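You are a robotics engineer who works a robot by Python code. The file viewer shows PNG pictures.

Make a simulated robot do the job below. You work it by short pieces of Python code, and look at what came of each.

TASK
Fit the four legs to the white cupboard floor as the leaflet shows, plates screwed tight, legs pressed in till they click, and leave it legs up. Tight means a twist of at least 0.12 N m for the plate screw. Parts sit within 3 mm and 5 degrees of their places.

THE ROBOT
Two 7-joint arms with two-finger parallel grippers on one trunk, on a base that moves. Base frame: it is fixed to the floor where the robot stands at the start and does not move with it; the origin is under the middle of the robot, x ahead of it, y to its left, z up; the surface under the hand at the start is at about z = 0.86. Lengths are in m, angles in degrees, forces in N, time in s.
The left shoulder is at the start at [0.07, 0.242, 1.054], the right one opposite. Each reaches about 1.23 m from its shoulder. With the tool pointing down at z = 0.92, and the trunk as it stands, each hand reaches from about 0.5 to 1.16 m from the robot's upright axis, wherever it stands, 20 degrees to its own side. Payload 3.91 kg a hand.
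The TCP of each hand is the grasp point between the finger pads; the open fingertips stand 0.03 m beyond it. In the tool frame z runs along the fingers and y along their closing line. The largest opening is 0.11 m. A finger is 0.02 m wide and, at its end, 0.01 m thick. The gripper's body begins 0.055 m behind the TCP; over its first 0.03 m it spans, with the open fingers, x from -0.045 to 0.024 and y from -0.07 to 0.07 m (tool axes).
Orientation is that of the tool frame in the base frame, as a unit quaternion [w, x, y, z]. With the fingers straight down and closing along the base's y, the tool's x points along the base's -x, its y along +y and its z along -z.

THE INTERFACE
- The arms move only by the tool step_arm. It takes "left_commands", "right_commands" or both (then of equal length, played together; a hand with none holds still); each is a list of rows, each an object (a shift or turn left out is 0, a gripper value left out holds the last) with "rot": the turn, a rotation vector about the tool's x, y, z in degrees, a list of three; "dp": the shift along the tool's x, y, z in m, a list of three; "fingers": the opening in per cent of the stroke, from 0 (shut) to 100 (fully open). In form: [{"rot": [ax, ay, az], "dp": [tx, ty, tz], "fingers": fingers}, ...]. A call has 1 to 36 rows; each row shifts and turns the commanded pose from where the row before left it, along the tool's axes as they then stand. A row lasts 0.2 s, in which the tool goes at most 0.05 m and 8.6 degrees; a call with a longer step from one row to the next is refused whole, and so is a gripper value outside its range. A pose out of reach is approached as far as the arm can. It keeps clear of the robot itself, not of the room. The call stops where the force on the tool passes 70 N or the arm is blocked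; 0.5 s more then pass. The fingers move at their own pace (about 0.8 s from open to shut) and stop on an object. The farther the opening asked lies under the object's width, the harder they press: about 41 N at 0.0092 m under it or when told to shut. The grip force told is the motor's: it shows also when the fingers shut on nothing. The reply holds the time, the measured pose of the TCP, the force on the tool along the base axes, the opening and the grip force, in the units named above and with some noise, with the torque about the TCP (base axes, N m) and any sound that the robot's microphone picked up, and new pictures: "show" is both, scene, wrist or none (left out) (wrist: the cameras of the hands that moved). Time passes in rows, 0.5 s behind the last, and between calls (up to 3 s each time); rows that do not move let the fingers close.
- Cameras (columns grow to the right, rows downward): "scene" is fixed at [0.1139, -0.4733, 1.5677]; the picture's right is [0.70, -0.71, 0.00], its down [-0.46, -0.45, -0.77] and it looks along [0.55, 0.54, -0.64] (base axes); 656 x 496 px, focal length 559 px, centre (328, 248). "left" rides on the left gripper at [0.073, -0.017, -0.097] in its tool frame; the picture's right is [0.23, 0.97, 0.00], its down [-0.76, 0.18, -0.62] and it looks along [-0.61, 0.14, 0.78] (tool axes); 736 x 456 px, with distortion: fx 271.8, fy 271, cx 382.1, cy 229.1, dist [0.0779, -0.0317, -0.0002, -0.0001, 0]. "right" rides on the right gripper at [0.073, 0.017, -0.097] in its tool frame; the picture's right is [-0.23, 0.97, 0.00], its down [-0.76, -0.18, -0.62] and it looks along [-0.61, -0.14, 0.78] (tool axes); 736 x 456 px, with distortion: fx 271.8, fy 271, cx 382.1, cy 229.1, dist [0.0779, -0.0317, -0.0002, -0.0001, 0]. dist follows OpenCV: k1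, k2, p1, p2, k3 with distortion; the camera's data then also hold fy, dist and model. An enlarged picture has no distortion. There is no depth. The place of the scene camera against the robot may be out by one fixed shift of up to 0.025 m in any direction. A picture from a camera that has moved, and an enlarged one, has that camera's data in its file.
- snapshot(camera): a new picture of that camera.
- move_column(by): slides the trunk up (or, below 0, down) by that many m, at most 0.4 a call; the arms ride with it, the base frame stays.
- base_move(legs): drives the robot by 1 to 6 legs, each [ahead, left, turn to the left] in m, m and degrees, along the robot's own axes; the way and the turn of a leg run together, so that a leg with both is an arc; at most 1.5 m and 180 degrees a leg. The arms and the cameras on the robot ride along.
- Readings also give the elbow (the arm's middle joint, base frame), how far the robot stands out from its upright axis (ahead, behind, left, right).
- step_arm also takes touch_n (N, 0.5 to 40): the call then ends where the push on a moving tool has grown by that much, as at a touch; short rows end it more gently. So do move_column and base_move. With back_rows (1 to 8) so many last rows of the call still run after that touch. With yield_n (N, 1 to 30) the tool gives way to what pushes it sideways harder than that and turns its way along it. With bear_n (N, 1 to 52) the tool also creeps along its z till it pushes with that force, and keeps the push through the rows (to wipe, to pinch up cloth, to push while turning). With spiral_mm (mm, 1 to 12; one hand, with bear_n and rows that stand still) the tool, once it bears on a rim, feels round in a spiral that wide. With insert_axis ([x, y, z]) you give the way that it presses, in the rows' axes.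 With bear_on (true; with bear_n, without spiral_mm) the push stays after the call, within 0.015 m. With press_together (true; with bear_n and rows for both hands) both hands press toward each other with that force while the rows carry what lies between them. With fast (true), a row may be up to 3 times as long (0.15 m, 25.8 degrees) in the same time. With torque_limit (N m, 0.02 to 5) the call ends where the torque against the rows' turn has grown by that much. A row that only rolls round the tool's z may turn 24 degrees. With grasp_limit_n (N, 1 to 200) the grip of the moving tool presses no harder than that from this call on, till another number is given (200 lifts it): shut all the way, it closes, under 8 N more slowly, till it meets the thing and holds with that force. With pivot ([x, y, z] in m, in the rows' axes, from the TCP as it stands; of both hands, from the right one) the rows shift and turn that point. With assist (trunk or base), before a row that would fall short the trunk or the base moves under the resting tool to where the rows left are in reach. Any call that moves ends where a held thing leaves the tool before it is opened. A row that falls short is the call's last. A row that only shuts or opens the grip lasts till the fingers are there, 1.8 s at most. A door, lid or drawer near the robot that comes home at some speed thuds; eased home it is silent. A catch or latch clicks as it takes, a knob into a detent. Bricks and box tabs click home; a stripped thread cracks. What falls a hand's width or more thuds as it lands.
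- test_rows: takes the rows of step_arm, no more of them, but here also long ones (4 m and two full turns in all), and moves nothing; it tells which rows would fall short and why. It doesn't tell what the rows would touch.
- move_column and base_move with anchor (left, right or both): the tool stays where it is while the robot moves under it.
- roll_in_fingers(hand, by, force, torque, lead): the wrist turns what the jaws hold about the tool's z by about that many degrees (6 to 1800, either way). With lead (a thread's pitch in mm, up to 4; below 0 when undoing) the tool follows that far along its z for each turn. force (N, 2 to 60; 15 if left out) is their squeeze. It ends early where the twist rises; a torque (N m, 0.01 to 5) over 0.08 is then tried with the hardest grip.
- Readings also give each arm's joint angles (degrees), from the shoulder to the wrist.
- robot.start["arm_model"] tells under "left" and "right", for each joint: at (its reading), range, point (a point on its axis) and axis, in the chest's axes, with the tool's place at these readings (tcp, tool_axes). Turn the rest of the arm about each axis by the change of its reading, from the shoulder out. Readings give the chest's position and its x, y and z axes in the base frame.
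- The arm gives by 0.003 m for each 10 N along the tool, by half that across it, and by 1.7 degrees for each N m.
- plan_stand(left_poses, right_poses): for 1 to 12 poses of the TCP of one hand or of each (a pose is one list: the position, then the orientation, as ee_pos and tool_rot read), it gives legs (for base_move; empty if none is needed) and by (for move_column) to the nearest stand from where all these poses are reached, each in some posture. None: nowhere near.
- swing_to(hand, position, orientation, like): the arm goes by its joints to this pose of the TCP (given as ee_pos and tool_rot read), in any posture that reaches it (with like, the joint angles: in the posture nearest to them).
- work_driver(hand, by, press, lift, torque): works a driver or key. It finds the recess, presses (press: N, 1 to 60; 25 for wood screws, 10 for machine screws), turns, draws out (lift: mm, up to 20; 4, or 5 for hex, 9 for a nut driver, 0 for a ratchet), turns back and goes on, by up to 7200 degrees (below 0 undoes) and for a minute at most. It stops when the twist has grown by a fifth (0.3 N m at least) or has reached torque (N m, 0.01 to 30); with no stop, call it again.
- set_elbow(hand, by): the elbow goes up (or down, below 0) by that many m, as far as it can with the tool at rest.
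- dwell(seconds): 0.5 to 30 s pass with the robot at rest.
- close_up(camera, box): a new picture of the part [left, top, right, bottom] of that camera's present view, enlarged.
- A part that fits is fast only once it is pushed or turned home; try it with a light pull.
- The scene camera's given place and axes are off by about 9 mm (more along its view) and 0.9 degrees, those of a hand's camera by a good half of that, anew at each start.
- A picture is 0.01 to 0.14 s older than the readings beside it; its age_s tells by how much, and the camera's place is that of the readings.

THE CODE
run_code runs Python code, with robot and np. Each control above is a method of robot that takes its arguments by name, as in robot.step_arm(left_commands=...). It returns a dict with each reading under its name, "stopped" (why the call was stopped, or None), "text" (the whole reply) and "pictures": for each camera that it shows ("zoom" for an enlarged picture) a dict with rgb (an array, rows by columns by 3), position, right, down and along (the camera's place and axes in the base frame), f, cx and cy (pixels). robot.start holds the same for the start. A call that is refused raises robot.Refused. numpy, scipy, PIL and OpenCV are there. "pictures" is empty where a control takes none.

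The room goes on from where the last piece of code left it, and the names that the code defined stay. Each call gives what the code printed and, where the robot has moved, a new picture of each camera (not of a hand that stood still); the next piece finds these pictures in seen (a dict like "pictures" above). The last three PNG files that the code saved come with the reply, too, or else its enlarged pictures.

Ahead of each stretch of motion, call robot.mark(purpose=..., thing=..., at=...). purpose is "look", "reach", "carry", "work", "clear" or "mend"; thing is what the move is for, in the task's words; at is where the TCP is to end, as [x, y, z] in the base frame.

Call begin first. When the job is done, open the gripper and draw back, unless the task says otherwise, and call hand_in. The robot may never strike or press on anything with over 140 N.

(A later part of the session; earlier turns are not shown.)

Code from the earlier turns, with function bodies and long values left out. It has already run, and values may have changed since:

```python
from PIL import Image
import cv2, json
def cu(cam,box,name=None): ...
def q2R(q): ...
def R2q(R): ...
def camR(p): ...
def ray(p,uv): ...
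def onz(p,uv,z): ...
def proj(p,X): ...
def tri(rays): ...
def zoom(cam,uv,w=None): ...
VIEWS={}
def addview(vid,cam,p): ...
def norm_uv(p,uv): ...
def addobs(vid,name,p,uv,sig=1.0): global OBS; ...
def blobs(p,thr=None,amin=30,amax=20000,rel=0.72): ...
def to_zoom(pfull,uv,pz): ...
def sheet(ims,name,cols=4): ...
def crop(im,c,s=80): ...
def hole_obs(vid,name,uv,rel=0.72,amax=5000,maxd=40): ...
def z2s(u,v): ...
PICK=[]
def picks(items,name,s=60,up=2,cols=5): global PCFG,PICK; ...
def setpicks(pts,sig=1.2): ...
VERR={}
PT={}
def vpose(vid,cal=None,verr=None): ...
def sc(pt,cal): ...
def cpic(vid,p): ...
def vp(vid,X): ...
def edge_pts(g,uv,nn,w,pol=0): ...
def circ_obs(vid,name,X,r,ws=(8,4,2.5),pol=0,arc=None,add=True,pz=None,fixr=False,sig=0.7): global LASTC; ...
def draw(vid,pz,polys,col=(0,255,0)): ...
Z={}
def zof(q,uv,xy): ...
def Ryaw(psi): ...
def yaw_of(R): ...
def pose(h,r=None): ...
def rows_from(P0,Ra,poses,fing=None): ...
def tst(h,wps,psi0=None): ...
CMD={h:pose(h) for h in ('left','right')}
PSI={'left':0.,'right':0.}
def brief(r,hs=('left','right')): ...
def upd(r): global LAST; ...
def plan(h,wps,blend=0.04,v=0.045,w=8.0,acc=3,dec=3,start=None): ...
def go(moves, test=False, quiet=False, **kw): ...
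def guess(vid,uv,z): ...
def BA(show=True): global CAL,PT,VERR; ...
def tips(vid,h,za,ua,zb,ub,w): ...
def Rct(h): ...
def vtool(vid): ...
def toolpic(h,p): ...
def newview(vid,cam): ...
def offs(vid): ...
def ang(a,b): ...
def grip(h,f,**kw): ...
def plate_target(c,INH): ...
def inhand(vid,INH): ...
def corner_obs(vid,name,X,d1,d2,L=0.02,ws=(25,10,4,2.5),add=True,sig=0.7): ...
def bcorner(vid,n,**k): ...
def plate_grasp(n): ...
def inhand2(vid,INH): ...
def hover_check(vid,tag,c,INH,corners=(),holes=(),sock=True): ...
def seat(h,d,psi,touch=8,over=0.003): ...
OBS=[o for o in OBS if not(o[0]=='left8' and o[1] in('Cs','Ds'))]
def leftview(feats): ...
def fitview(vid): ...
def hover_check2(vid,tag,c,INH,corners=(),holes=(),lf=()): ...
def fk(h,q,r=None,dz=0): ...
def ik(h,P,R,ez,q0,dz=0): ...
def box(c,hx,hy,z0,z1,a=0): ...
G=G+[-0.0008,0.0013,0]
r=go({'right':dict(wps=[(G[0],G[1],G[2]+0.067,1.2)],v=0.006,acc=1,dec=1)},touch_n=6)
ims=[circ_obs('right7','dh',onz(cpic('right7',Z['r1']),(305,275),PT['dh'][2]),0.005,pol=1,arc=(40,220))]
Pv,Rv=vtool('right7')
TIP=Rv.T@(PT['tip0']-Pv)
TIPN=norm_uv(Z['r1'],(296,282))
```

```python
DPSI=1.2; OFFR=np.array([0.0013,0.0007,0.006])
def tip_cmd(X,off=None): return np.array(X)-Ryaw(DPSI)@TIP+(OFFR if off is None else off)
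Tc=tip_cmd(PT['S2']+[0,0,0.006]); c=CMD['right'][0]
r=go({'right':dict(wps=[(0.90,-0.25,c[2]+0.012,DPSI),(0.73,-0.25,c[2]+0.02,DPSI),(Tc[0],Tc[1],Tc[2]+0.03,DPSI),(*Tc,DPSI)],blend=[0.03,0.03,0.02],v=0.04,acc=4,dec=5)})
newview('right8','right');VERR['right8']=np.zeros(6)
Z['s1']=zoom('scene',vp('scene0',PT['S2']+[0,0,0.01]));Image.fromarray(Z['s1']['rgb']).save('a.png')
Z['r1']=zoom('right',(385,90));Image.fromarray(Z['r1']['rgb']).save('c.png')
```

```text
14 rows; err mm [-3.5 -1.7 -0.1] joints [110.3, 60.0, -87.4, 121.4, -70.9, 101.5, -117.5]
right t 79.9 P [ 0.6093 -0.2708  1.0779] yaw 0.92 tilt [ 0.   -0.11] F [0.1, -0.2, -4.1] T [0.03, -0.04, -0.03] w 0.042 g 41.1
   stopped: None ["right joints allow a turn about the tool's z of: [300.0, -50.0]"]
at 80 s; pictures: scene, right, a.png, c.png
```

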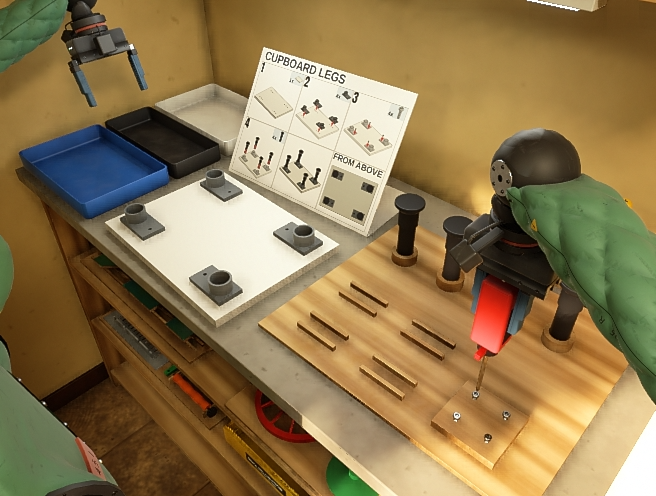

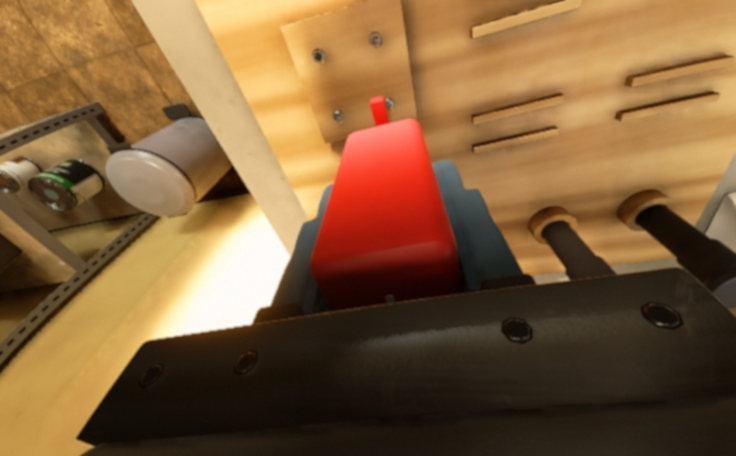

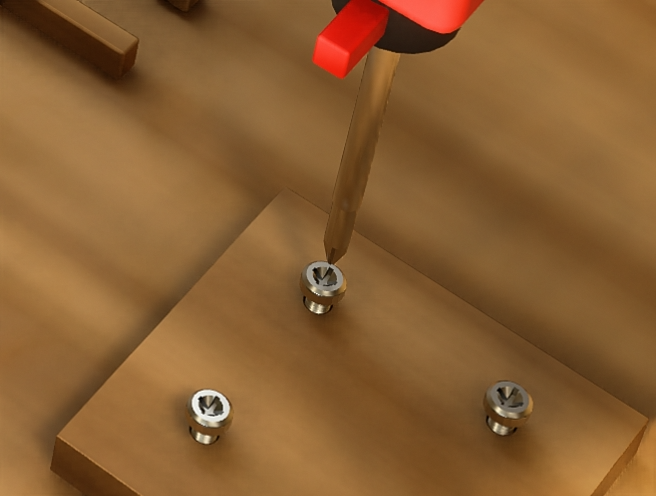

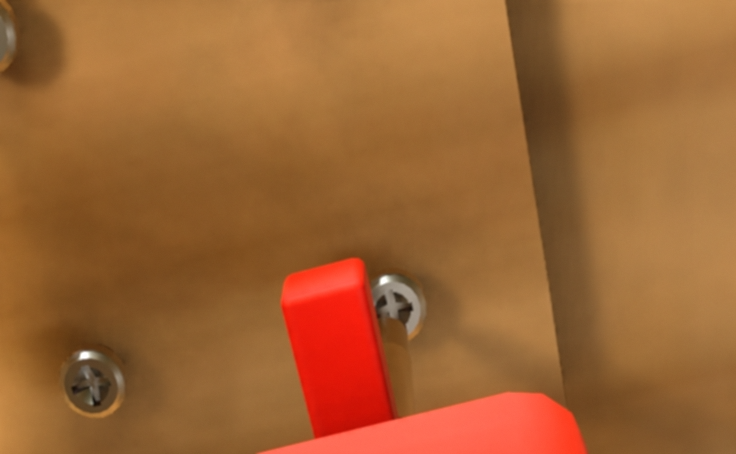

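```python
picks([('right8',n,vp('right8',PT[n])) for n in('S1','S2','S3','S4')]+[('scene0','tip1',vp('scene0',PT['S2']+[0,0,0.005]))],'a.png',s=50,up=3,cols=3)
```

```text
at 80 s; pictures: a.png
```

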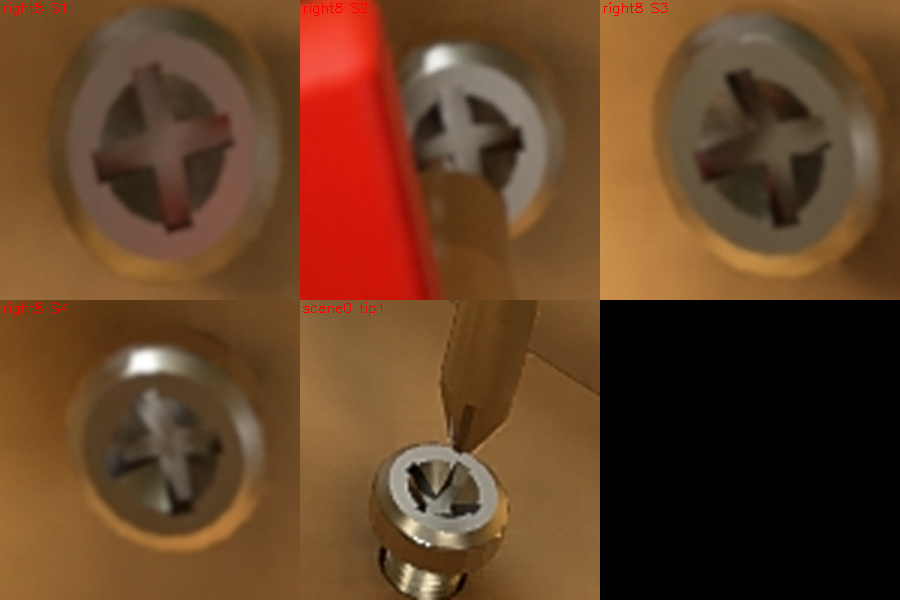

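```python
setpicks([(162,148),(466,149),(763,149),(163,452),(461,451)],0.8)
i=1; vid,nm,pz,c_=PICK[1]; addobs('right8','tip1',pz,c_-50+(np.array([446-300,160])+0.5)/3-0.5,1.2); print(OBS[-1],TIPN)
PT['tip1']=PT['S2']+[0,0,0.005]
BA(['S1','S2','S3','S4','tip1']); off=offs('right8'); Pv,Rv=vtool('right8'); print('tip in tool',Rv.T@(PT['tip1']-Pv),'tip - screw',(PT['tip1']-PT['S2'])*1000)
q=cpic('scene0',Z['s1']); zb=zof(q,(317.5,305),PT['S2']); print('block top',zb); X=onz(q,(57,436),zb); print('tray top',zof(q,(52,468),X))
```

```text
('right8', 'tip1', array([ 0.0199, -0.4498]), 0.0007300158170093686) [ 0.0192 -0.451 ]
cost 29.9 rms 0.22 []
scene [-16.1   0.1  -7.6] [1.14 0.18 0.41]
left [0.4 1.3 7. ] [-0.03  0.08  0.2 ]
right [-2.6  0.4  6.5] [-0.18 -0.54  0.09]
right6 [-0.3  0.7  0.1] [-0.01 -0.05  0.  ]
right7 [0.4 1.  0.2] [-0.11  0.04  0.04]
right8 [-0.5 -0.1  0.3] [-0.   -0.07  0.06]
S1 [ 0.56   -0.2702  0.8956] [0.6 0.6 1.7]
S2 [ 0.6099 -0.2695  0.8955] [0.6 0.6 1.7]
S3 [ 0.5607 -0.3202  0.8957] [0.6 0.6 1.7]
S4 [ 0.6105 -0.3196  0.8956] [0.6 0.6 1.7]
tip1 [ 0.6085 -0.2705  0.9028] [0.6 0.6 1.8]
right8 vis [ 0.6095 -0.2703  1.072 ] cmd-vis [3.2 1.3 6.1] [0.12 0.14 0.37] read-vis [-0.2 -0.5  5.9] [0.   0.14 0.09]
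tip in tool [0.0015 0.0002 0.1692] tip - screw [-1.4268 -0.9734  7.2533]
block top 0.8840783075195072
tray top 0.8711975311421839
at 80 s; pictures: none, as the robot has not moved
```

```python
TIP=np.array([0.0015,0.0002,0.1698])
c=CMD['right'][0]+[0.001,0.0008,-0.002]
robot.mark(purpose='reach',thing='first plate screw',at=c.tolist())
r=go({'right':dict(wps=[(*c,DPSI)],acc=1,dec=1)})
RD0=pose('right')
r=upd(robot.work_driver(hand='right',by=360,press=6,lift=20)); print(r['text'])
Z['s1']=zoom('scene',vp('scene0',PT['S2']+[0,0,0.02]));Image.fromarray(Z['s1']['rgb']).save('a.png')
Z['r1']=zoom('right',(385,90));Image.fromarray(Z['r1']['rgb']).save('c.png')
```

```text
1 rows; err mm [-3.  -0.7 -1. ] joints [110.1, 59.9, -87.5, 121.4, -71.1, 101.3, -117.4]
right t 80.4 P [ 0.6108 -0.269   1.075 ] yaw 0.92 tilt [ 0.   -0.11] F [0.5, -0.1, -2.8] T [0.03, -0.01, -0.01] w 0.042 g 41.0
   stopped: None ["right joints allow a turn about the tool's z of: [300.0, -50.0]"]
t: 170.7
left_ee_pos: [0.6074, 0.6602, 1.1006]
left_tool_rot: [0.134, 0.695, 0.694, -0.132]
left_force: [0.5, 0.0, 0.3]
left_wrist_torque: [0.0, 0.01, 0.04]
left_width: 0.1098
left_grip_force: 0.1
left_joint angles: [96.5, 85.5, -71.8, 95.7, 115.5, -108.3, -70.9]
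left_elbow: [0.1462, 0.7769, 1.0743]
right_ee_pos: [0.6084, -0.2731, 1.0699]
right_tool_rot: [0.0, 0.537, 0.844, -0.002]
right_force: [0.3, 0.5, -3.5]
right_wrist_torque: [-0.04, -0.04, -0.02]
right_width: 0.042
right_grip_force: 41.5
right_joint angles: [107.3, 60.4, -84.8, 121.8, -71.9, 102.4, -51.4]
right_elbow: [0.3541, -0.6948, 1.1467]
trunk travel left (down, up): [-0.498, 0.442]
robot x, y, heading: [-0.0026, -0.0012, -0.1]
stands out: [0.677, 0.27, 0.856, 0.775]
chest position: [0.0069, 0.0019, 1.0524]
chest axes: [[1.0, 0.0, -0.0071], [0.0, 1.0, -0.0018], [0.0071, 0.0018, 1.0]]
turned: 0.0
stopped: the bit has found no recess
at 171 s; pictures: scene, right, a.png, c.png
```

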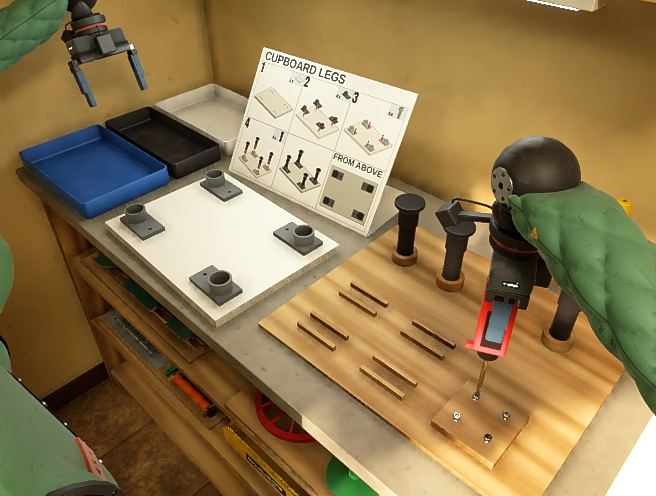

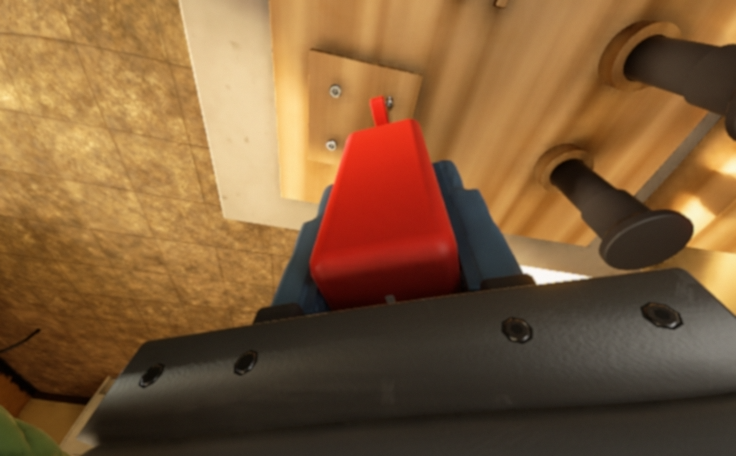

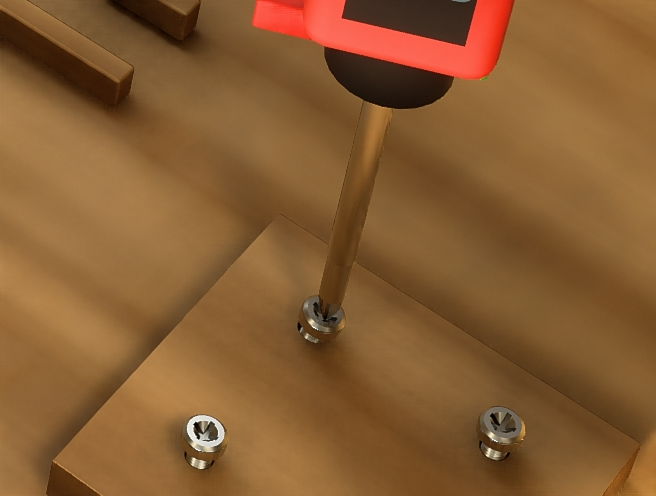

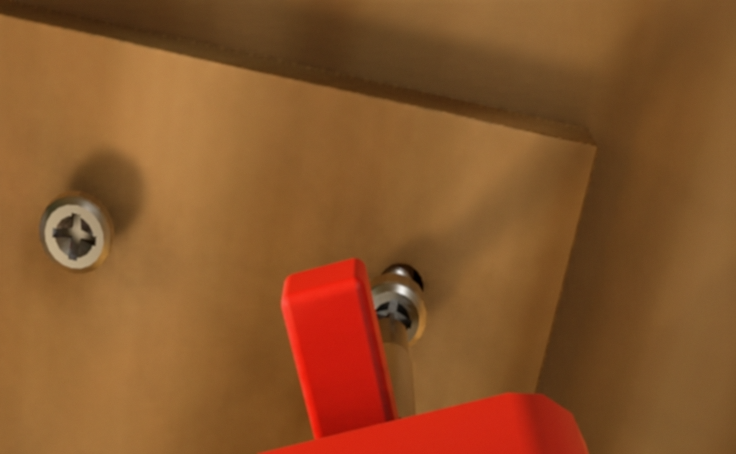

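```python
CMD['right']=pose('right'); PSI['right']=yaw_of(pose('right')[1]); print(PSI)
def big(p,c,s=70,up=5): return cv2.resize(crop(p['rgb'],c,s),None,fx=up,fy=up,interpolation=cv2.INTER_CUBIC)
newview('right9','right');VERR['right9']=VERR['right8'].copy()
Pv,Rv=vtool('right9'); tp=Pv+Rv@TIP; print(tp,(tp-PT['S2'])*1000)
print(proj(cpic('scene0',Z['s1']),tp))
sheet([big(Z['s1'],(322,305)),big(Z['r1'],(395,315))],'a.png',2)
```

```text
{'left': np.float64(-90.0), 'right': np.float64(-64.93339145526312)}
[ 0.6085 -0.2714  0.893 ] [-1.393  -1.8784 -2.5516]
[320.0532 316.7973]
at 171 s; pictures: a.png
```

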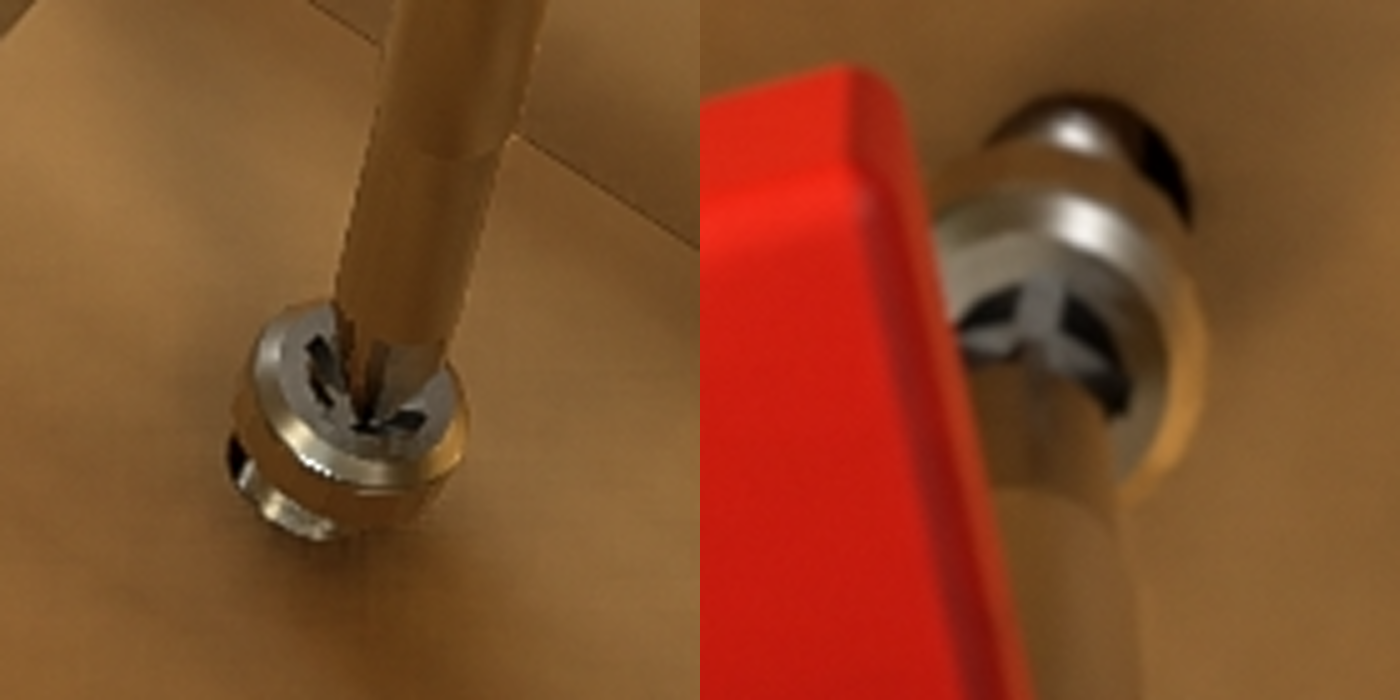

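```python
ims=[circ_obs('right9',n,PT[n],0.0041,pol=0,ws=(10,5,3,2.5)) for n in('S1','S3')]
ims+=[circ_obs('scene0',n,PT[n],0.0041,pol=0,ws=(3,2.5),add=False) for n in('S1','S3','S4')]
sheet(ims,'a.png',5); fitview('right9')
Pv,Rv=vtool('right9'); tp=Pv+Rv@TIP; print(tp,(tp-PT['S2'])*1000); offs('right9')
X,e=tri([ray(cpic('scene0',Z['s1']),(322-70+366/5,305-70+425/5)),ray(cpic('right9',Z['r1']),(395-70+330/5,315-70+340/5))]); print('tip',(X-PT['S2'])*1000,e,Rv.T@(X-Pv))
X,e=tri([ray(cpic('scene0',Z['s1']),(322-70+362/5,305-70+385/5)),ray(cpic('right9',Z['r1']),(395-70+335/5,315-70+370/5))]); print('head',(X-PT['S2'])*1000,e)
print(norm_uv(Z['r1'],(395-70+330/5,315-70+340/5)),TIPN)
```

```text
right9 S1 [ 0.56   -0.2698  0.8956] r 0.0036 med 0.5
right9 S3 [ 0.5605 -0.3192  0.8957] r 0.0035 med 0.73
scene0 S1 [ 0.5599 -0.2702  0.8956] r 0.0044 med 0.07
scene0 S3 [ 0.5606 -0.3202  0.8957] r 0.0044 med 0.14
scene0 S4 [ 0.6105 -0.3196  0.8956] r 0.0043 med 0.11
fit right9 2.1 [-0.1  0.7 -1.3] [-0.07 -0.03 -0.05]
[ 0.6088 -0.2713  0.8948] [-1.1361 -1.8013 -0.748 ]
right9 vis [ 0.6094 -0.272   1.0646] cmd-vis [-1.  -1.1  5.3] [ 0.08  0.07 -0.03] read-vis [-1.  -1.1  5.3] [ 0.08  0.07 -0.03]
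tip [ 0.0355 -2.6354 -4.5261] [np.float64(0.00014386967714493463), np.float64(0.00014386967714477038)] [0.0003 0.0009 0.1736]
head [-0.0652 -2.3588 -1.4645] [np.float64(0.0002468938925859965), np.float64(0.00024689389258603507)]
[ 0.0227 -0.4502] [ 0.0192 -0.451 ]
at 171 s; pictures: a.png
```

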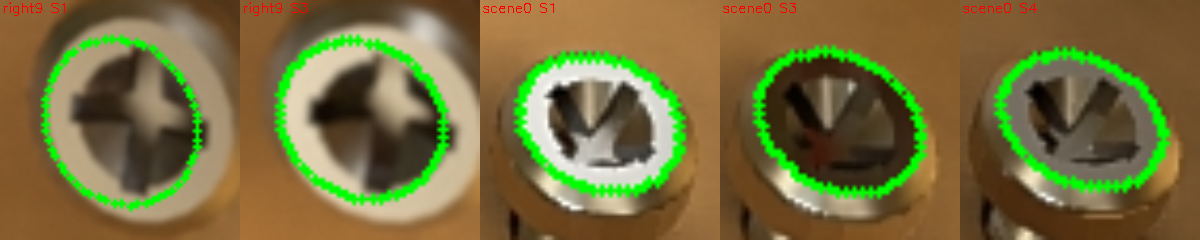

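```python
picks([('right9',n,vp('right9',PT[n])) for n in('S1','S3')]+[('right9','x',(388,104))],'a.png',s=50,up=4,cols=3)
```

```text
at 171 s; pictures: a.png
```

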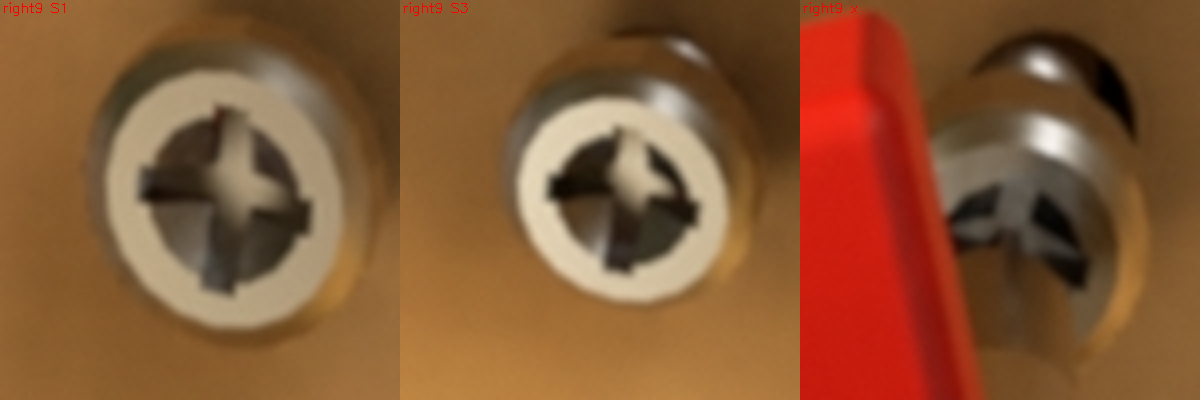

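```python
setpicks([(224,199),(622,199)],0.8); fitview('right9')
Pv,Rv=vtool('right9'); tp=Pv+Rv@TIP; print(tp,(tp-PT['S2'])*1000); off=offs('right9')
Tc=tip_cmd(PT['S2']+[0,0,0.003],off)
robot.mark(purpose='mend',thing='first plate screw',at=Tc.tolist())
c=CMD['right'][0]; m=c+(PT['S2']+[0,0,0.003]-tp)
r=go({'right':dict(wps=[(*m,PSI['right']+5),(*Tc,DPSI)],acc=2,dec=2,blend=0.001)})
def look_tip(vid,X,prev):
    newview(vid,'right');VERR[vid]=VERR[prev].copy()
    Z['s1']=zoom('scene',vp('scene0',X)); Z['r1']=zoom('right',(385,90))
    c=np.round(proj(cpic('scene0',Z['s1']),X)); global LT; LT=(vid,c)
    sheet([big(Z['s1'],c),big(Z['r1'],(395,315))],'a.png',2)
def lt(us,ur):
    vid,c=LT; return tri([ray(cpic('scene0',Z['s1']),c-70+(np.array(us)+.5)/5-.5),ray(cpic(vid,Z['r1']),np.array([395,315])-70+(np.array(ur)-[700,0]+.5)/5-.5)])
look_tip('right10',PT['S2'],'right8')
```

```text
fit right9 1.1 [-0.8  0.6 -0.5] [-0.06 -0.1  -0.05]
[ 0.6079 -0.2718  0.894 ] [-2.0377 -2.2676 -1.4903]
right9 vis [ 0.6086 -0.2725  1.0638] cmd-vis [-0.2 -0.6  6.1] [0.07 0.02 0.01] read-vis [-0.2 -0.6  6.1] [0.07 0.02 0.01]
10 rows; err mm [-0.9  1.3  1.3] joints [103.2, 59.6, -79.4, 121.4, -72.7, 104.7, -116.6]
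right t 173.2 P [ 0.6103 -0.269   1.0757] yaw 1.26 tilt [0. 0.] F [0.2, -1.0, -3.0] T [0.03, -0.02, 0.0] w 0.042 g 41.2
   stopped: None ["right joints allow a turn about the tool's z of: [290.0, -50.0]"]
at 173 s; pictures: scene, right, a.png
```

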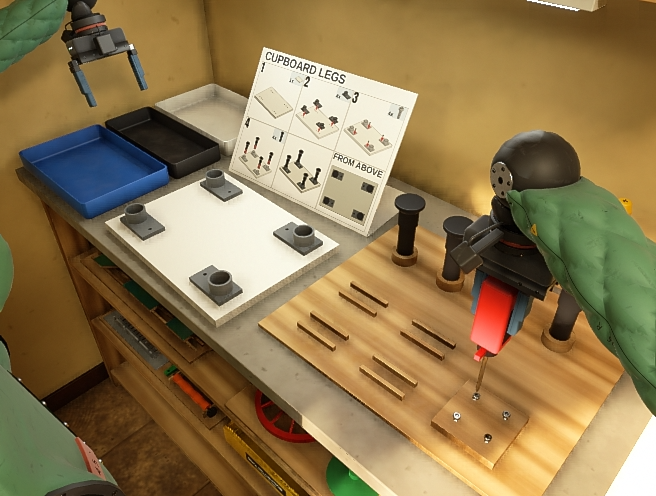

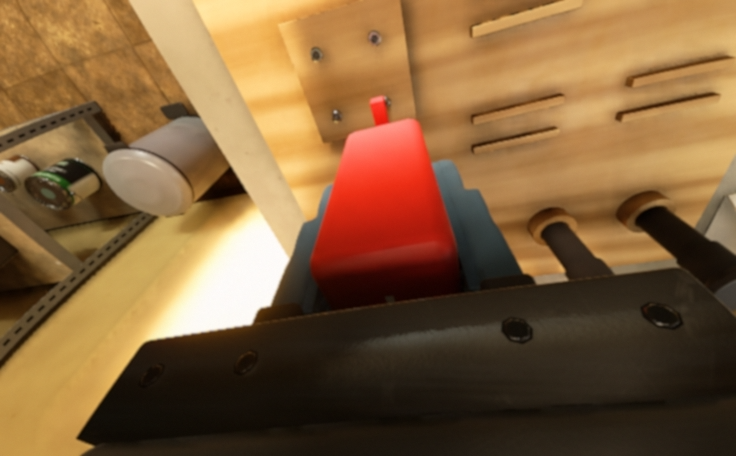

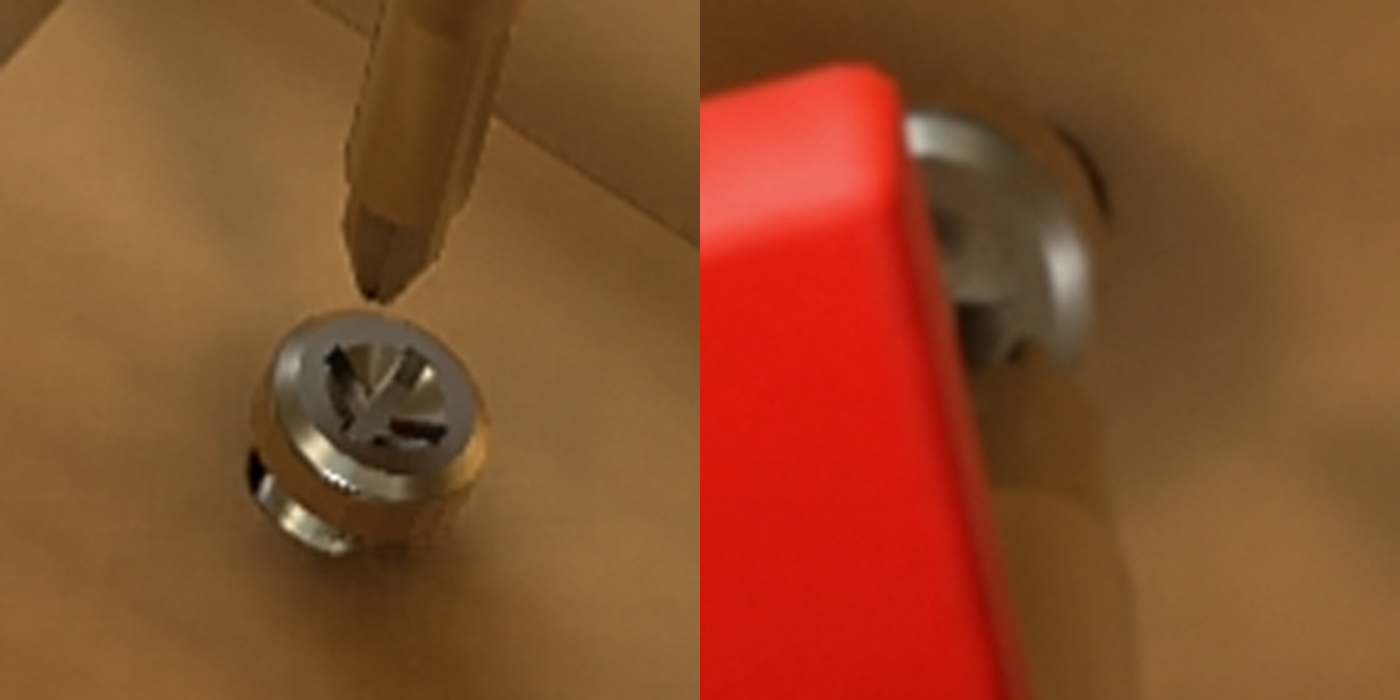

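```python
picks([('right10',n,vp('right10',PT[n])) for n in('S1','S3','S4')],'a.png',s=50,up=4,cols=3)
u=vp('scene0',PT['S2']+[0,0,0.008]); p=zoom('scene',u,24); Image.fromarray(p['rgb']).save('b.png')
```

```text
at 173 s; pictures: a.png, b.png
```

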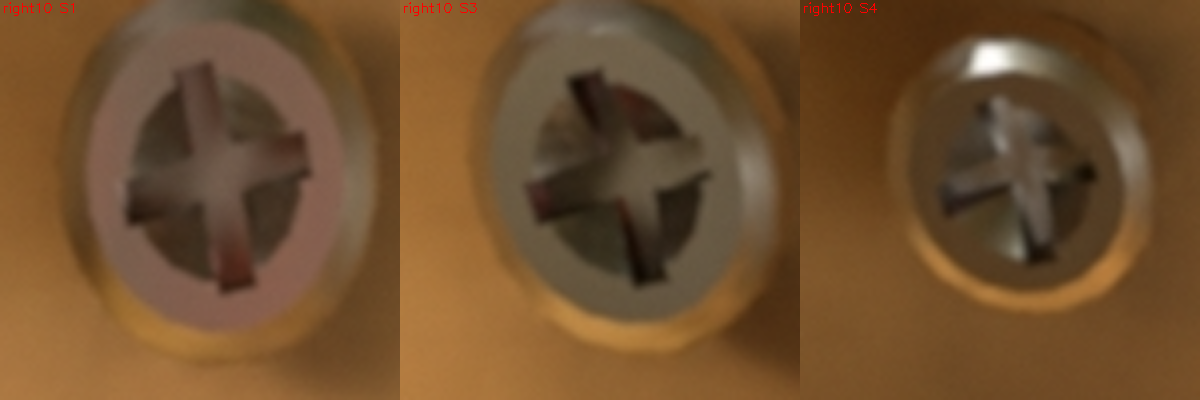

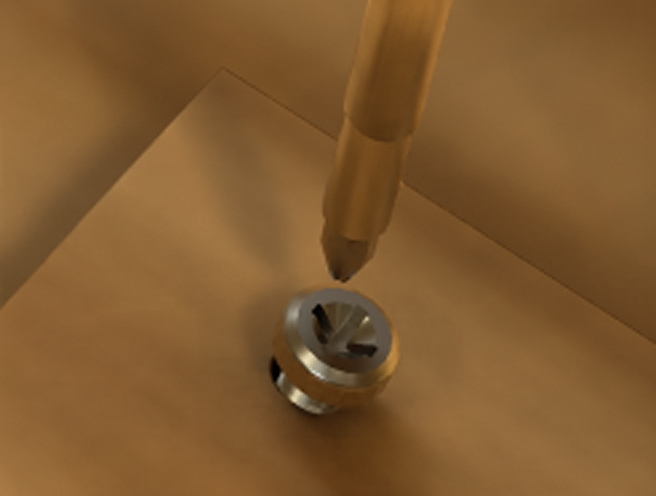

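```python
setpicks([(215,177),(618,177),(1016,181)],0.8); fitview('right10')
Pv,Rv=vtool('right10'); tp=Pv+Rv@TIP; print(tp,(tp-PT['S2'])*1000); off=offs('right10')
X,e=lt((377,300),(1016,345)); print('tip',(X-PT['S2'])*1000,e,Rv.T@(X-Pv))
X,e=lt((388,394),(945,275)); print('head',(X-PT['S2'])*1000,e)
q=cpic('scene0',Z['s1']); uv=LT[1]-70+(np.array((388,394))+.5)/5-.5
for dz in (0,-0.0005,-0.001,-0.0015): print((onz(q,uv,PT['S2'][2]+dz)-PT['S2'])*1000)
```

```text
fit right10 1.2 [-0.7  0.7 -0.1] [-0.05 -0.1  -0.01]
[ 0.6097 -0.2697  0.8993] [-0.2063 -0.1132  3.7363]
right10 vis [ 0.6108 -0.2699  1.0691] cmd-vis [ 0.3 -0.5  5.3] [-0.02  0.12  0.07] read-vis [-0.5  0.9  6.6] [-0.02  0.12  0.13]
tip [ 0.0682 -0.0727  3.9885] [np.float64(0.00040496207044383434), np.float64(0.0004049620704435492)] [0.0012 0.0002 0.1695]
head [-1.2419 -2.1197 -0.2012] [np.float64(0.0005589525802992952), np.float64(0.000558952580299465)]
[-1.0171 -2.6089  0.    ]
[-0.6401 -2.4657 -0.5   ]
[-0.2631 -2.3226 -1.    ]
[ 0.114  -2.1794 -1.5   ]
at 173 s; pictures: none, as the robot has not moved
```

```python
C0=CMD['right'][0].copy(); C0tip=C0+Ryaw(DPSI)@TIP
def about_tip(tipcmd,psi): return (*(np.array(tipcmd)-Ryaw(psi)@TIP),psi)
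r=go({'right':dict(wps=[about_tip(C0tip+[-0.0007,-0.0019,-0.001],DPSI),about_tip(C0tip+[-0.0007,-0.0019,-0.005],DPSI)],acc=1,dec=1,v=0.002,blend=0.0005)})
def bear(wps,n,hold=2,**kw):
    ps,psi=plan('right',wps,acc=1,dec=1,v=kw.pop('v',0.001),w=kw.pop('w',6),blend=0.0003)
    rows=rows_from(*CMD['right'],[CMD['right']]*kw.pop('pre',2)+ps+[ps[-1]]*hold)
    r=upd(robot.step_arm(right_commands=rows,bear_n=n,**kw)); brief(r,['right'])
    CMD['right']=(np.r_[ps[-1][0][:2],pose('right')[0][2]],ps[-1][1]); PSI['right']=psi; return r
r=bear([about_tip(C0tip+[0,0,-0.005],DPSI+35)],4)
look_tip('right11',PT['S2'],'right10')
```

```text
4 rows; err mm [-0.8  0.6  0.2] joints [102.8, 60.0, -79.4, 121.7, -73.0, 104.5, -116.7]
right t 174.3 P [ 0.6097 -0.2716  1.0696] yaw 1.26 tilt [0. 0.] F [0.3, -1.3, -2.8] T [-0.01, -0.02, 0.02] w 0.042 g 40.4
   stopped: None ["right joints allow a turn about the tool's z of: [290.0, -50.0]"]
right t 176.5 P [ 0.6103 -0.2687  1.0679] yaw 36.47 tilt [-0.07 -0.14] F [0.4, -0.2, 0.3] T [-0.04, 0.0, 0.03] w 0.042 g 40.9
   stopped: None ['left_mean force: [0.32, 0.3, -0.07]', 'right_mean force: [-0.18, -0.71, -0.89]', "right joints allow a turn about the tool's z of: [330.0, -20.0]"]
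at 177 s; pictures: scene, right, a.png
```

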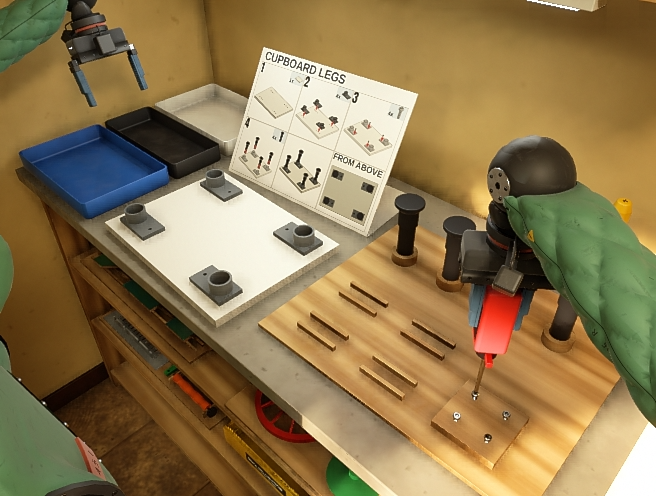

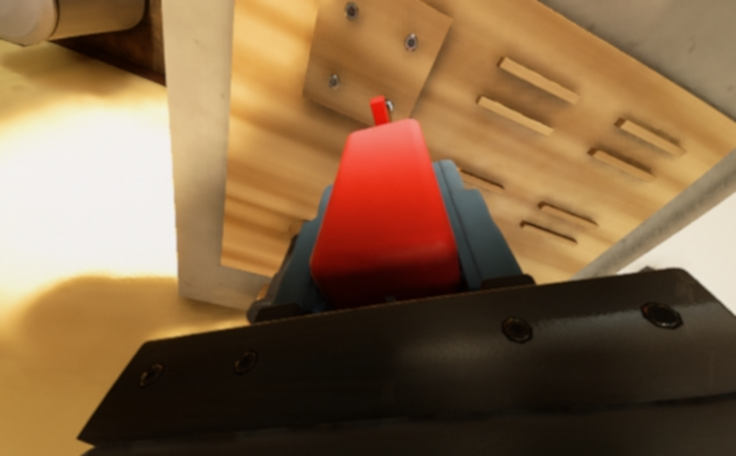

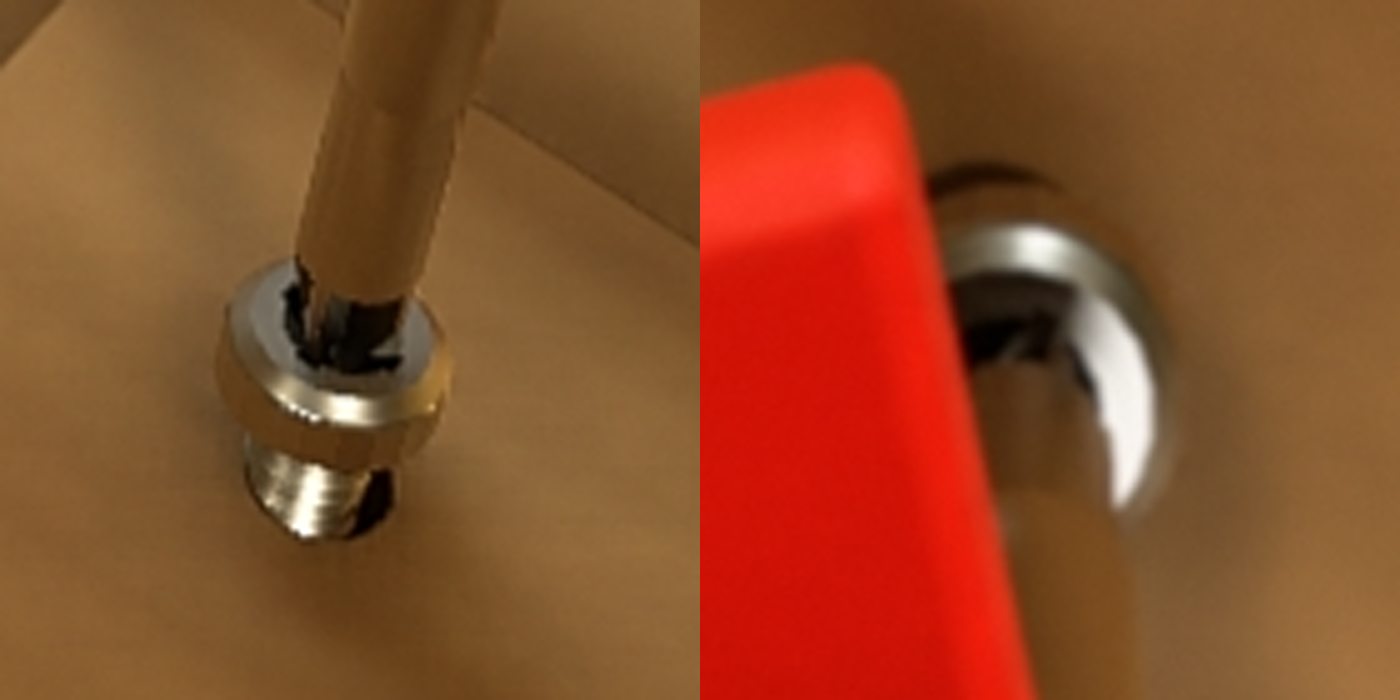

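```python
c=CMD['right'][0]; SEAT_CMD=CMD['right']; SEAT_READ=pose('right')
robot.mark(purpose='carry',thing='first plate screw to the far left plate',at=tip_cmd(PT['Ch']+[0,0,0.025]).tolist())
r=go({'right':dict(wps=[(c[0],c[1],c[2]+0.008,PSI['right'])],acc=2,dec=1,v=0.004)})
look_tip('right12',PT['S2']+[0,0,0.003],'right10')
```

```text
3 rows; err mm [ 1.  -0.1 -0.2] joints [99.7, 59.2, -75.2, 121.4, -73.4, 106.6, -151.1]
right t 177.5 P [ 0.612  -0.2695  1.0757] yaw 36.58 tilt [-0.22 -0.07] F [-0.2, -0.3, -2.6] T [-0.03, -0.01, 0.0] w 0.042 g 40.8
   stopped: None ["right joints allow a turn about the tool's z of: [330.0, -20.0]"]
at 178 s; pictures: scene, right, a.png
```

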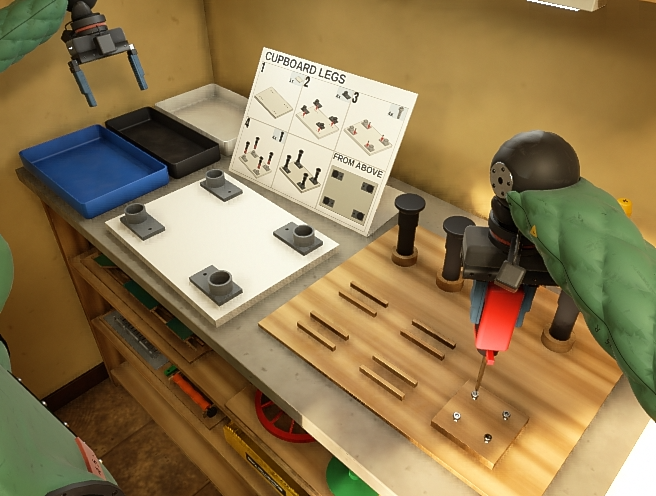

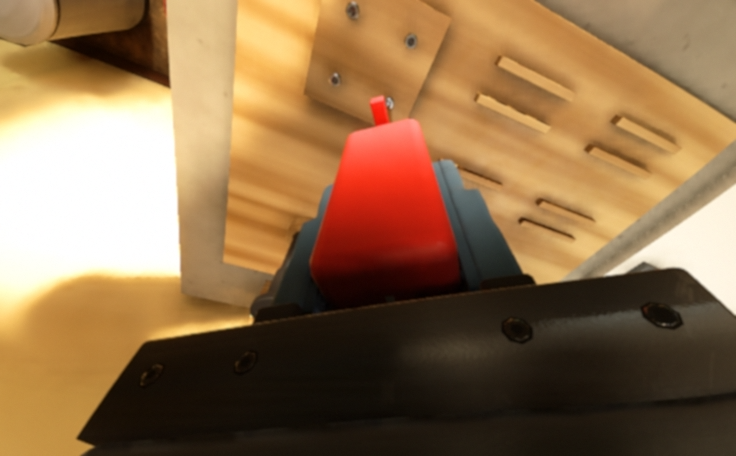

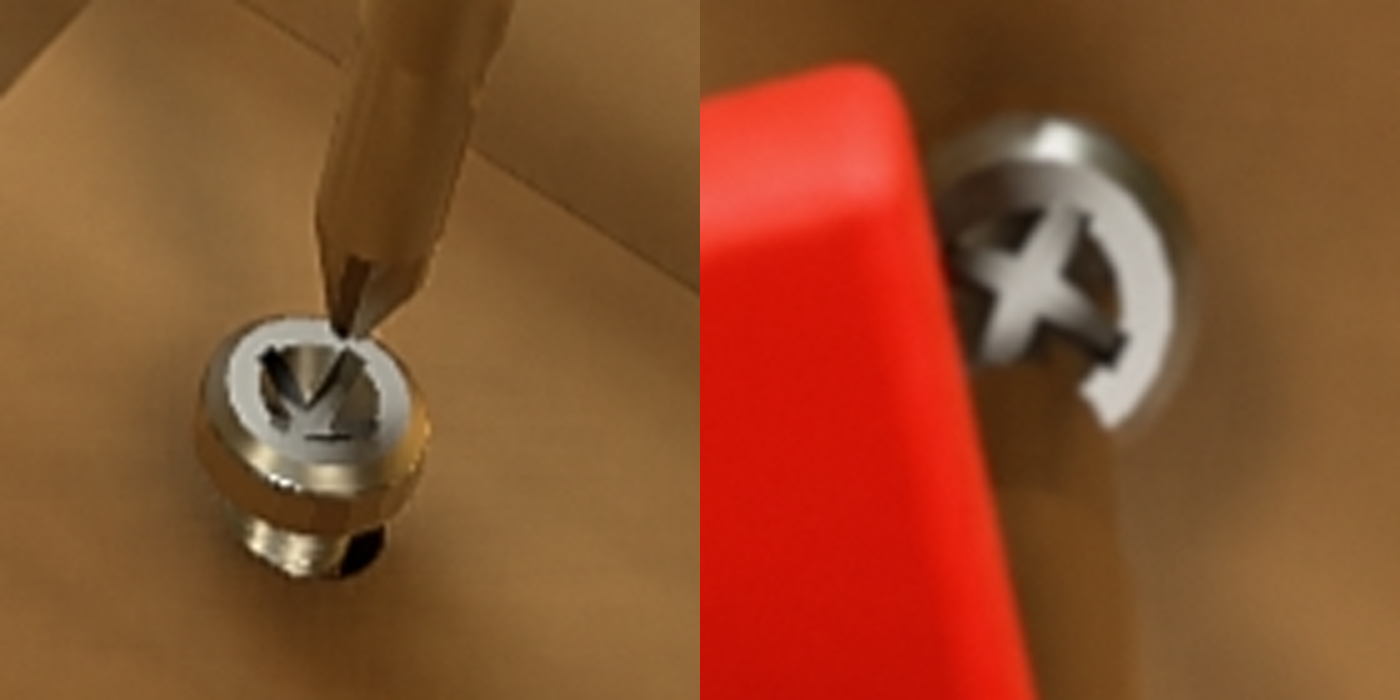

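```python
def head_obs(vid,n):
    # flat top of a screw head: search the shift that best fits a circle of r=4.4 mm
    v=VIEWS[vid]; X=PT[n]; pz=zoom(v['cam'],vp(vid,X)); q=cpic(vid,pz); g=cv2.GaussianBlur(pz['rgb'].astype(np.float32),(0,0),0.9)
    gx=cv2.Sobel(g,cv2.CV_32F,1,0); gy=cv2.Sobel(g,cv2.CV_32F,0,1)
    th=np.linspace(0,2*np.pi,72,endpoint=False); best=None; U=[];N=[]
    for rr,sel in((0.0044,th>-1),(0.00305,np.abs(np.sin(2*th))>0.6)):
        uv=np.array([proj(q,X+rr*np.array([np.cos(t),np.sin(t),0])) for t in th]); t=np.roll(uv,-1,0)-np.roll(uv,1,0); nn=np.c_[t[:,1],-t[:,0]]; nn/=np.linalg.norm(nn,axis=1)[:,None]; U.append(uv[sel]);N.append(nn[sel])
    uv=np.vstack(U);nn=np.vstack(N)
    S=np.array([(a,b) for a in np.arange(-14,14.1,0.5) for b in np.arange(-14,14.1,0.5)]); xy=(uv[None]+S[:,None]).astype(np.float32)
    d=cv2.remap(gx,xy[...,0],xy[...,1],cv2.INTER_LINEAR)*nn[None,:,0,None]+cv2.remap(gy,xy[...,0],xy[...,1],cv2.INTER_LINEAR)*nn[None,:,1,None]
    s=S[np.log(np.linalg.norm(d,axis=2)+3).sum(1).argmax()]; c=proj(q,X)+s; addobs(vid,n,pz,c,0.8)
    cr=cv2.resize(crop(pz['rgb'],c,45),None,fx=3,fy=3,interpolation=cv2.INTER_CUBIC)
    for u in uv[::2]+s: cv2.circle(cr,tuple(int(x) for x in np.round((u-np.round(c)+45.5)*3-0.5)),1,(0,255,0),-1)
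    return cr
def tip_now(vid,heads,ref):
    ims=[head_obs(vid,n) for n in heads]; fitview(vid); Pv,Rv=vtool(vid); tp=Pv+Rv@TIP; print('tip-ref',((tp-ref)*1000).round(2)); offs(vid); sheet(ims,'b.png',len(ims)); return tp
tp=tip_now('right12',['S1','S3','S4'],PT['S2'])
X,e=lt((347,337),(1040,345)); print('tip',(X-PT['S2'])*1000,e)
X,e=lt((317,390),(1036,293)); print('head',(X-PT['S2'])*1000,e)
```

```text
fit right12 0.6 [-0.3  0.1 -0. ] [ 0.01 -0.05  0.04]
tip-ref [0.14 0.15 3.04]
right12 vis [ 0.6115 -0.269   1.0684] cmd-vis [-0.5 -0.5  7.5] [-0.11 -0.05 -0.1 ] read-vis [ 0.5 -0.5  7.3] [-0.18  0.17  0.28]
tip [-0.4308  0.7047  4.2193] [np.float64(0.00036230563892497206), np.float64(0.00036230563892500903)]
head [-0.9789  0.8316  0.2315] [np.float64(4.5400601221574423e-05), np.float64(4.540060122142644e-05)]
at 178 s; pictures: b.png
```

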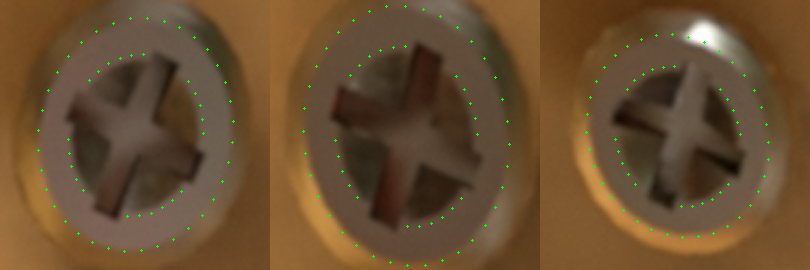

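```python
robot.mark(purpose='mend',thing='first plate screw',at=(CMD['right'][0]-[0,0,0.008]).tolist())
ps_=PSI['right']; C1tip=CMD['right'][0]+Ryaw(ps_)@TIP
r=go({'right':dict(wps=[about_tip(C1tip+[-0.0005,-0.0003,-0.0055],ps_)],acc=1,dec=1,v=0.003)})
r=bear([about_tip(C1tip+[-0.0005,-0.0008,-0.0055],ps_)],7,hold=6)
look_tip('right13',PT['S2']+[0,0,0.003],'right12')
print((proj(cpic('scene0',Z['s1']),PT['S2'])-LT[1]+70.5)*5)
```

```text
2 rows; err mm [ 0.2  0.2 -0.5] joints [99.3, 59.2, -75.3, 121.6, -73.8, 106.3, -151.2]
right t 178.4 P [ 0.6107 -0.2695  1.0699] yaw 36.58 tilt [-0.18 -0.18] F [-0.8, -0.1, -3.7] T [-0.02, 0.02, 0.02] w 0.042 g 40.4
   stopped: None ["right joints allow a turn about the tool's z of: [330.0, -20.0]"]
right t 180.4 P [ 0.6106 -0.2699  1.0694] yaw 36.58 tilt [-0.22 -0.07] F [-0.2, -0.8, 3.4] T [0.0, -0.03, 0.03] w 0.042 g 40.6
   stopped: None ['left_mean force: [-0.12, 0.09, 0.29]', 'right_mean force: [-0.33, -0.04, 4.12]', "right joints allow a turn about the tool's z of: [330.0, -20.0]"]
[343.4501 391.5693]
at 181 s; pictures: scene, right, a.png
```

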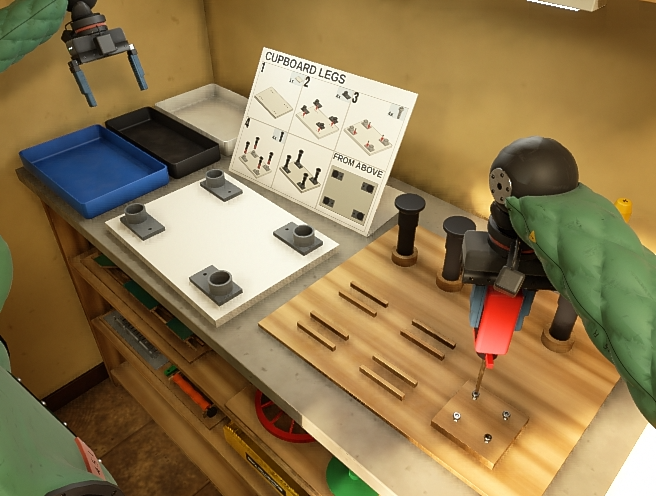

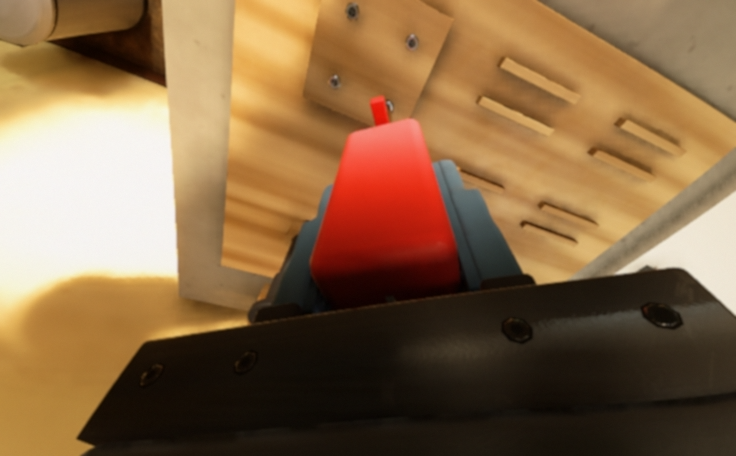

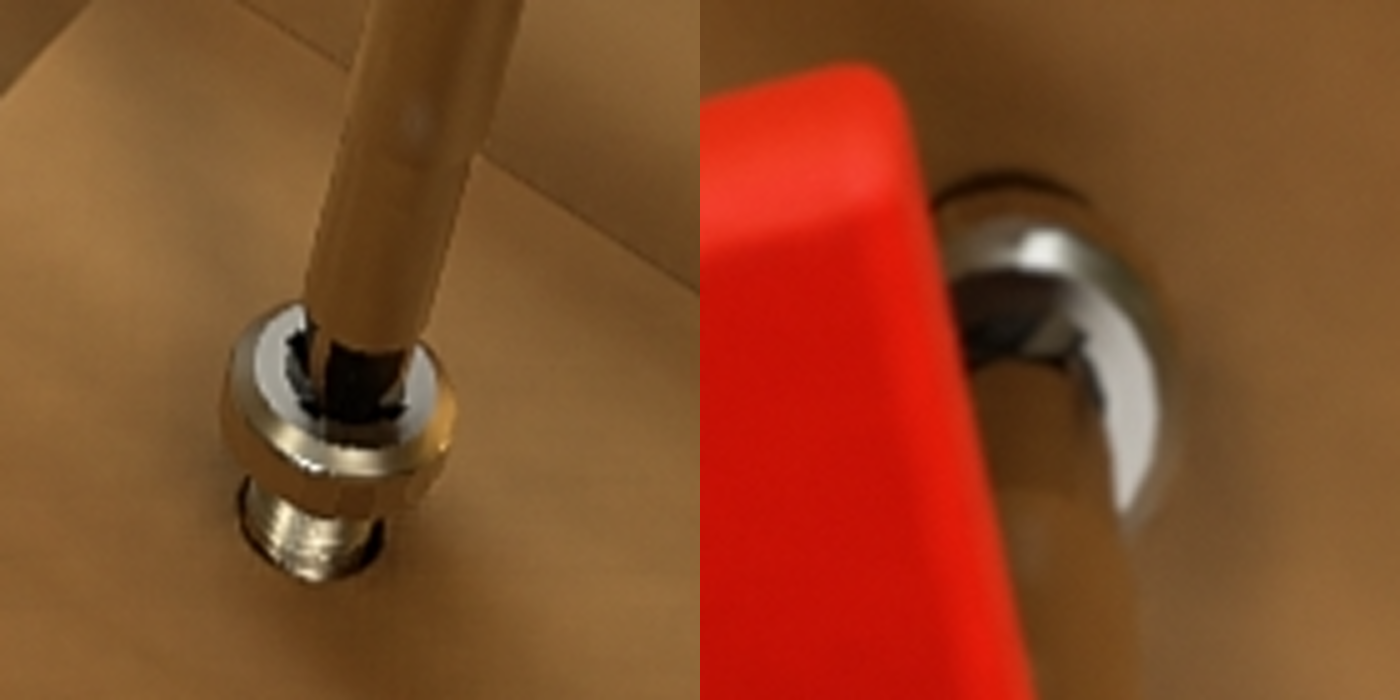

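```python
c=CMD['right'][0]
r=go({'right':dict(wps=[(c[0],c[1],c[2]+0.006,PSI['right'])],acc=1,dec=1,v=0.0012)})
look_tip('right14',PT['S2']+[0,0,0.003],'right12')
```

```text
6 rows; err mm [ 1.   0.5 -4.3] joints [99.3, 59.3, -75.0, 121.5, -73.7, 106.5, -151.2]
right t 185.2 P [ 0.6115 -0.2697  1.0711] yaw 36.58 tilt [-0.18 -0.18] F [-0.4, -0.3, -3.5] T [0.02, 0.0, -0.01] w 0.042 g 40.5
   stopped: None ["right joints allow a turn about the tool's z of: [330.0, -20.0]"]
at 185 s; pictures: scene, right, a.png
```

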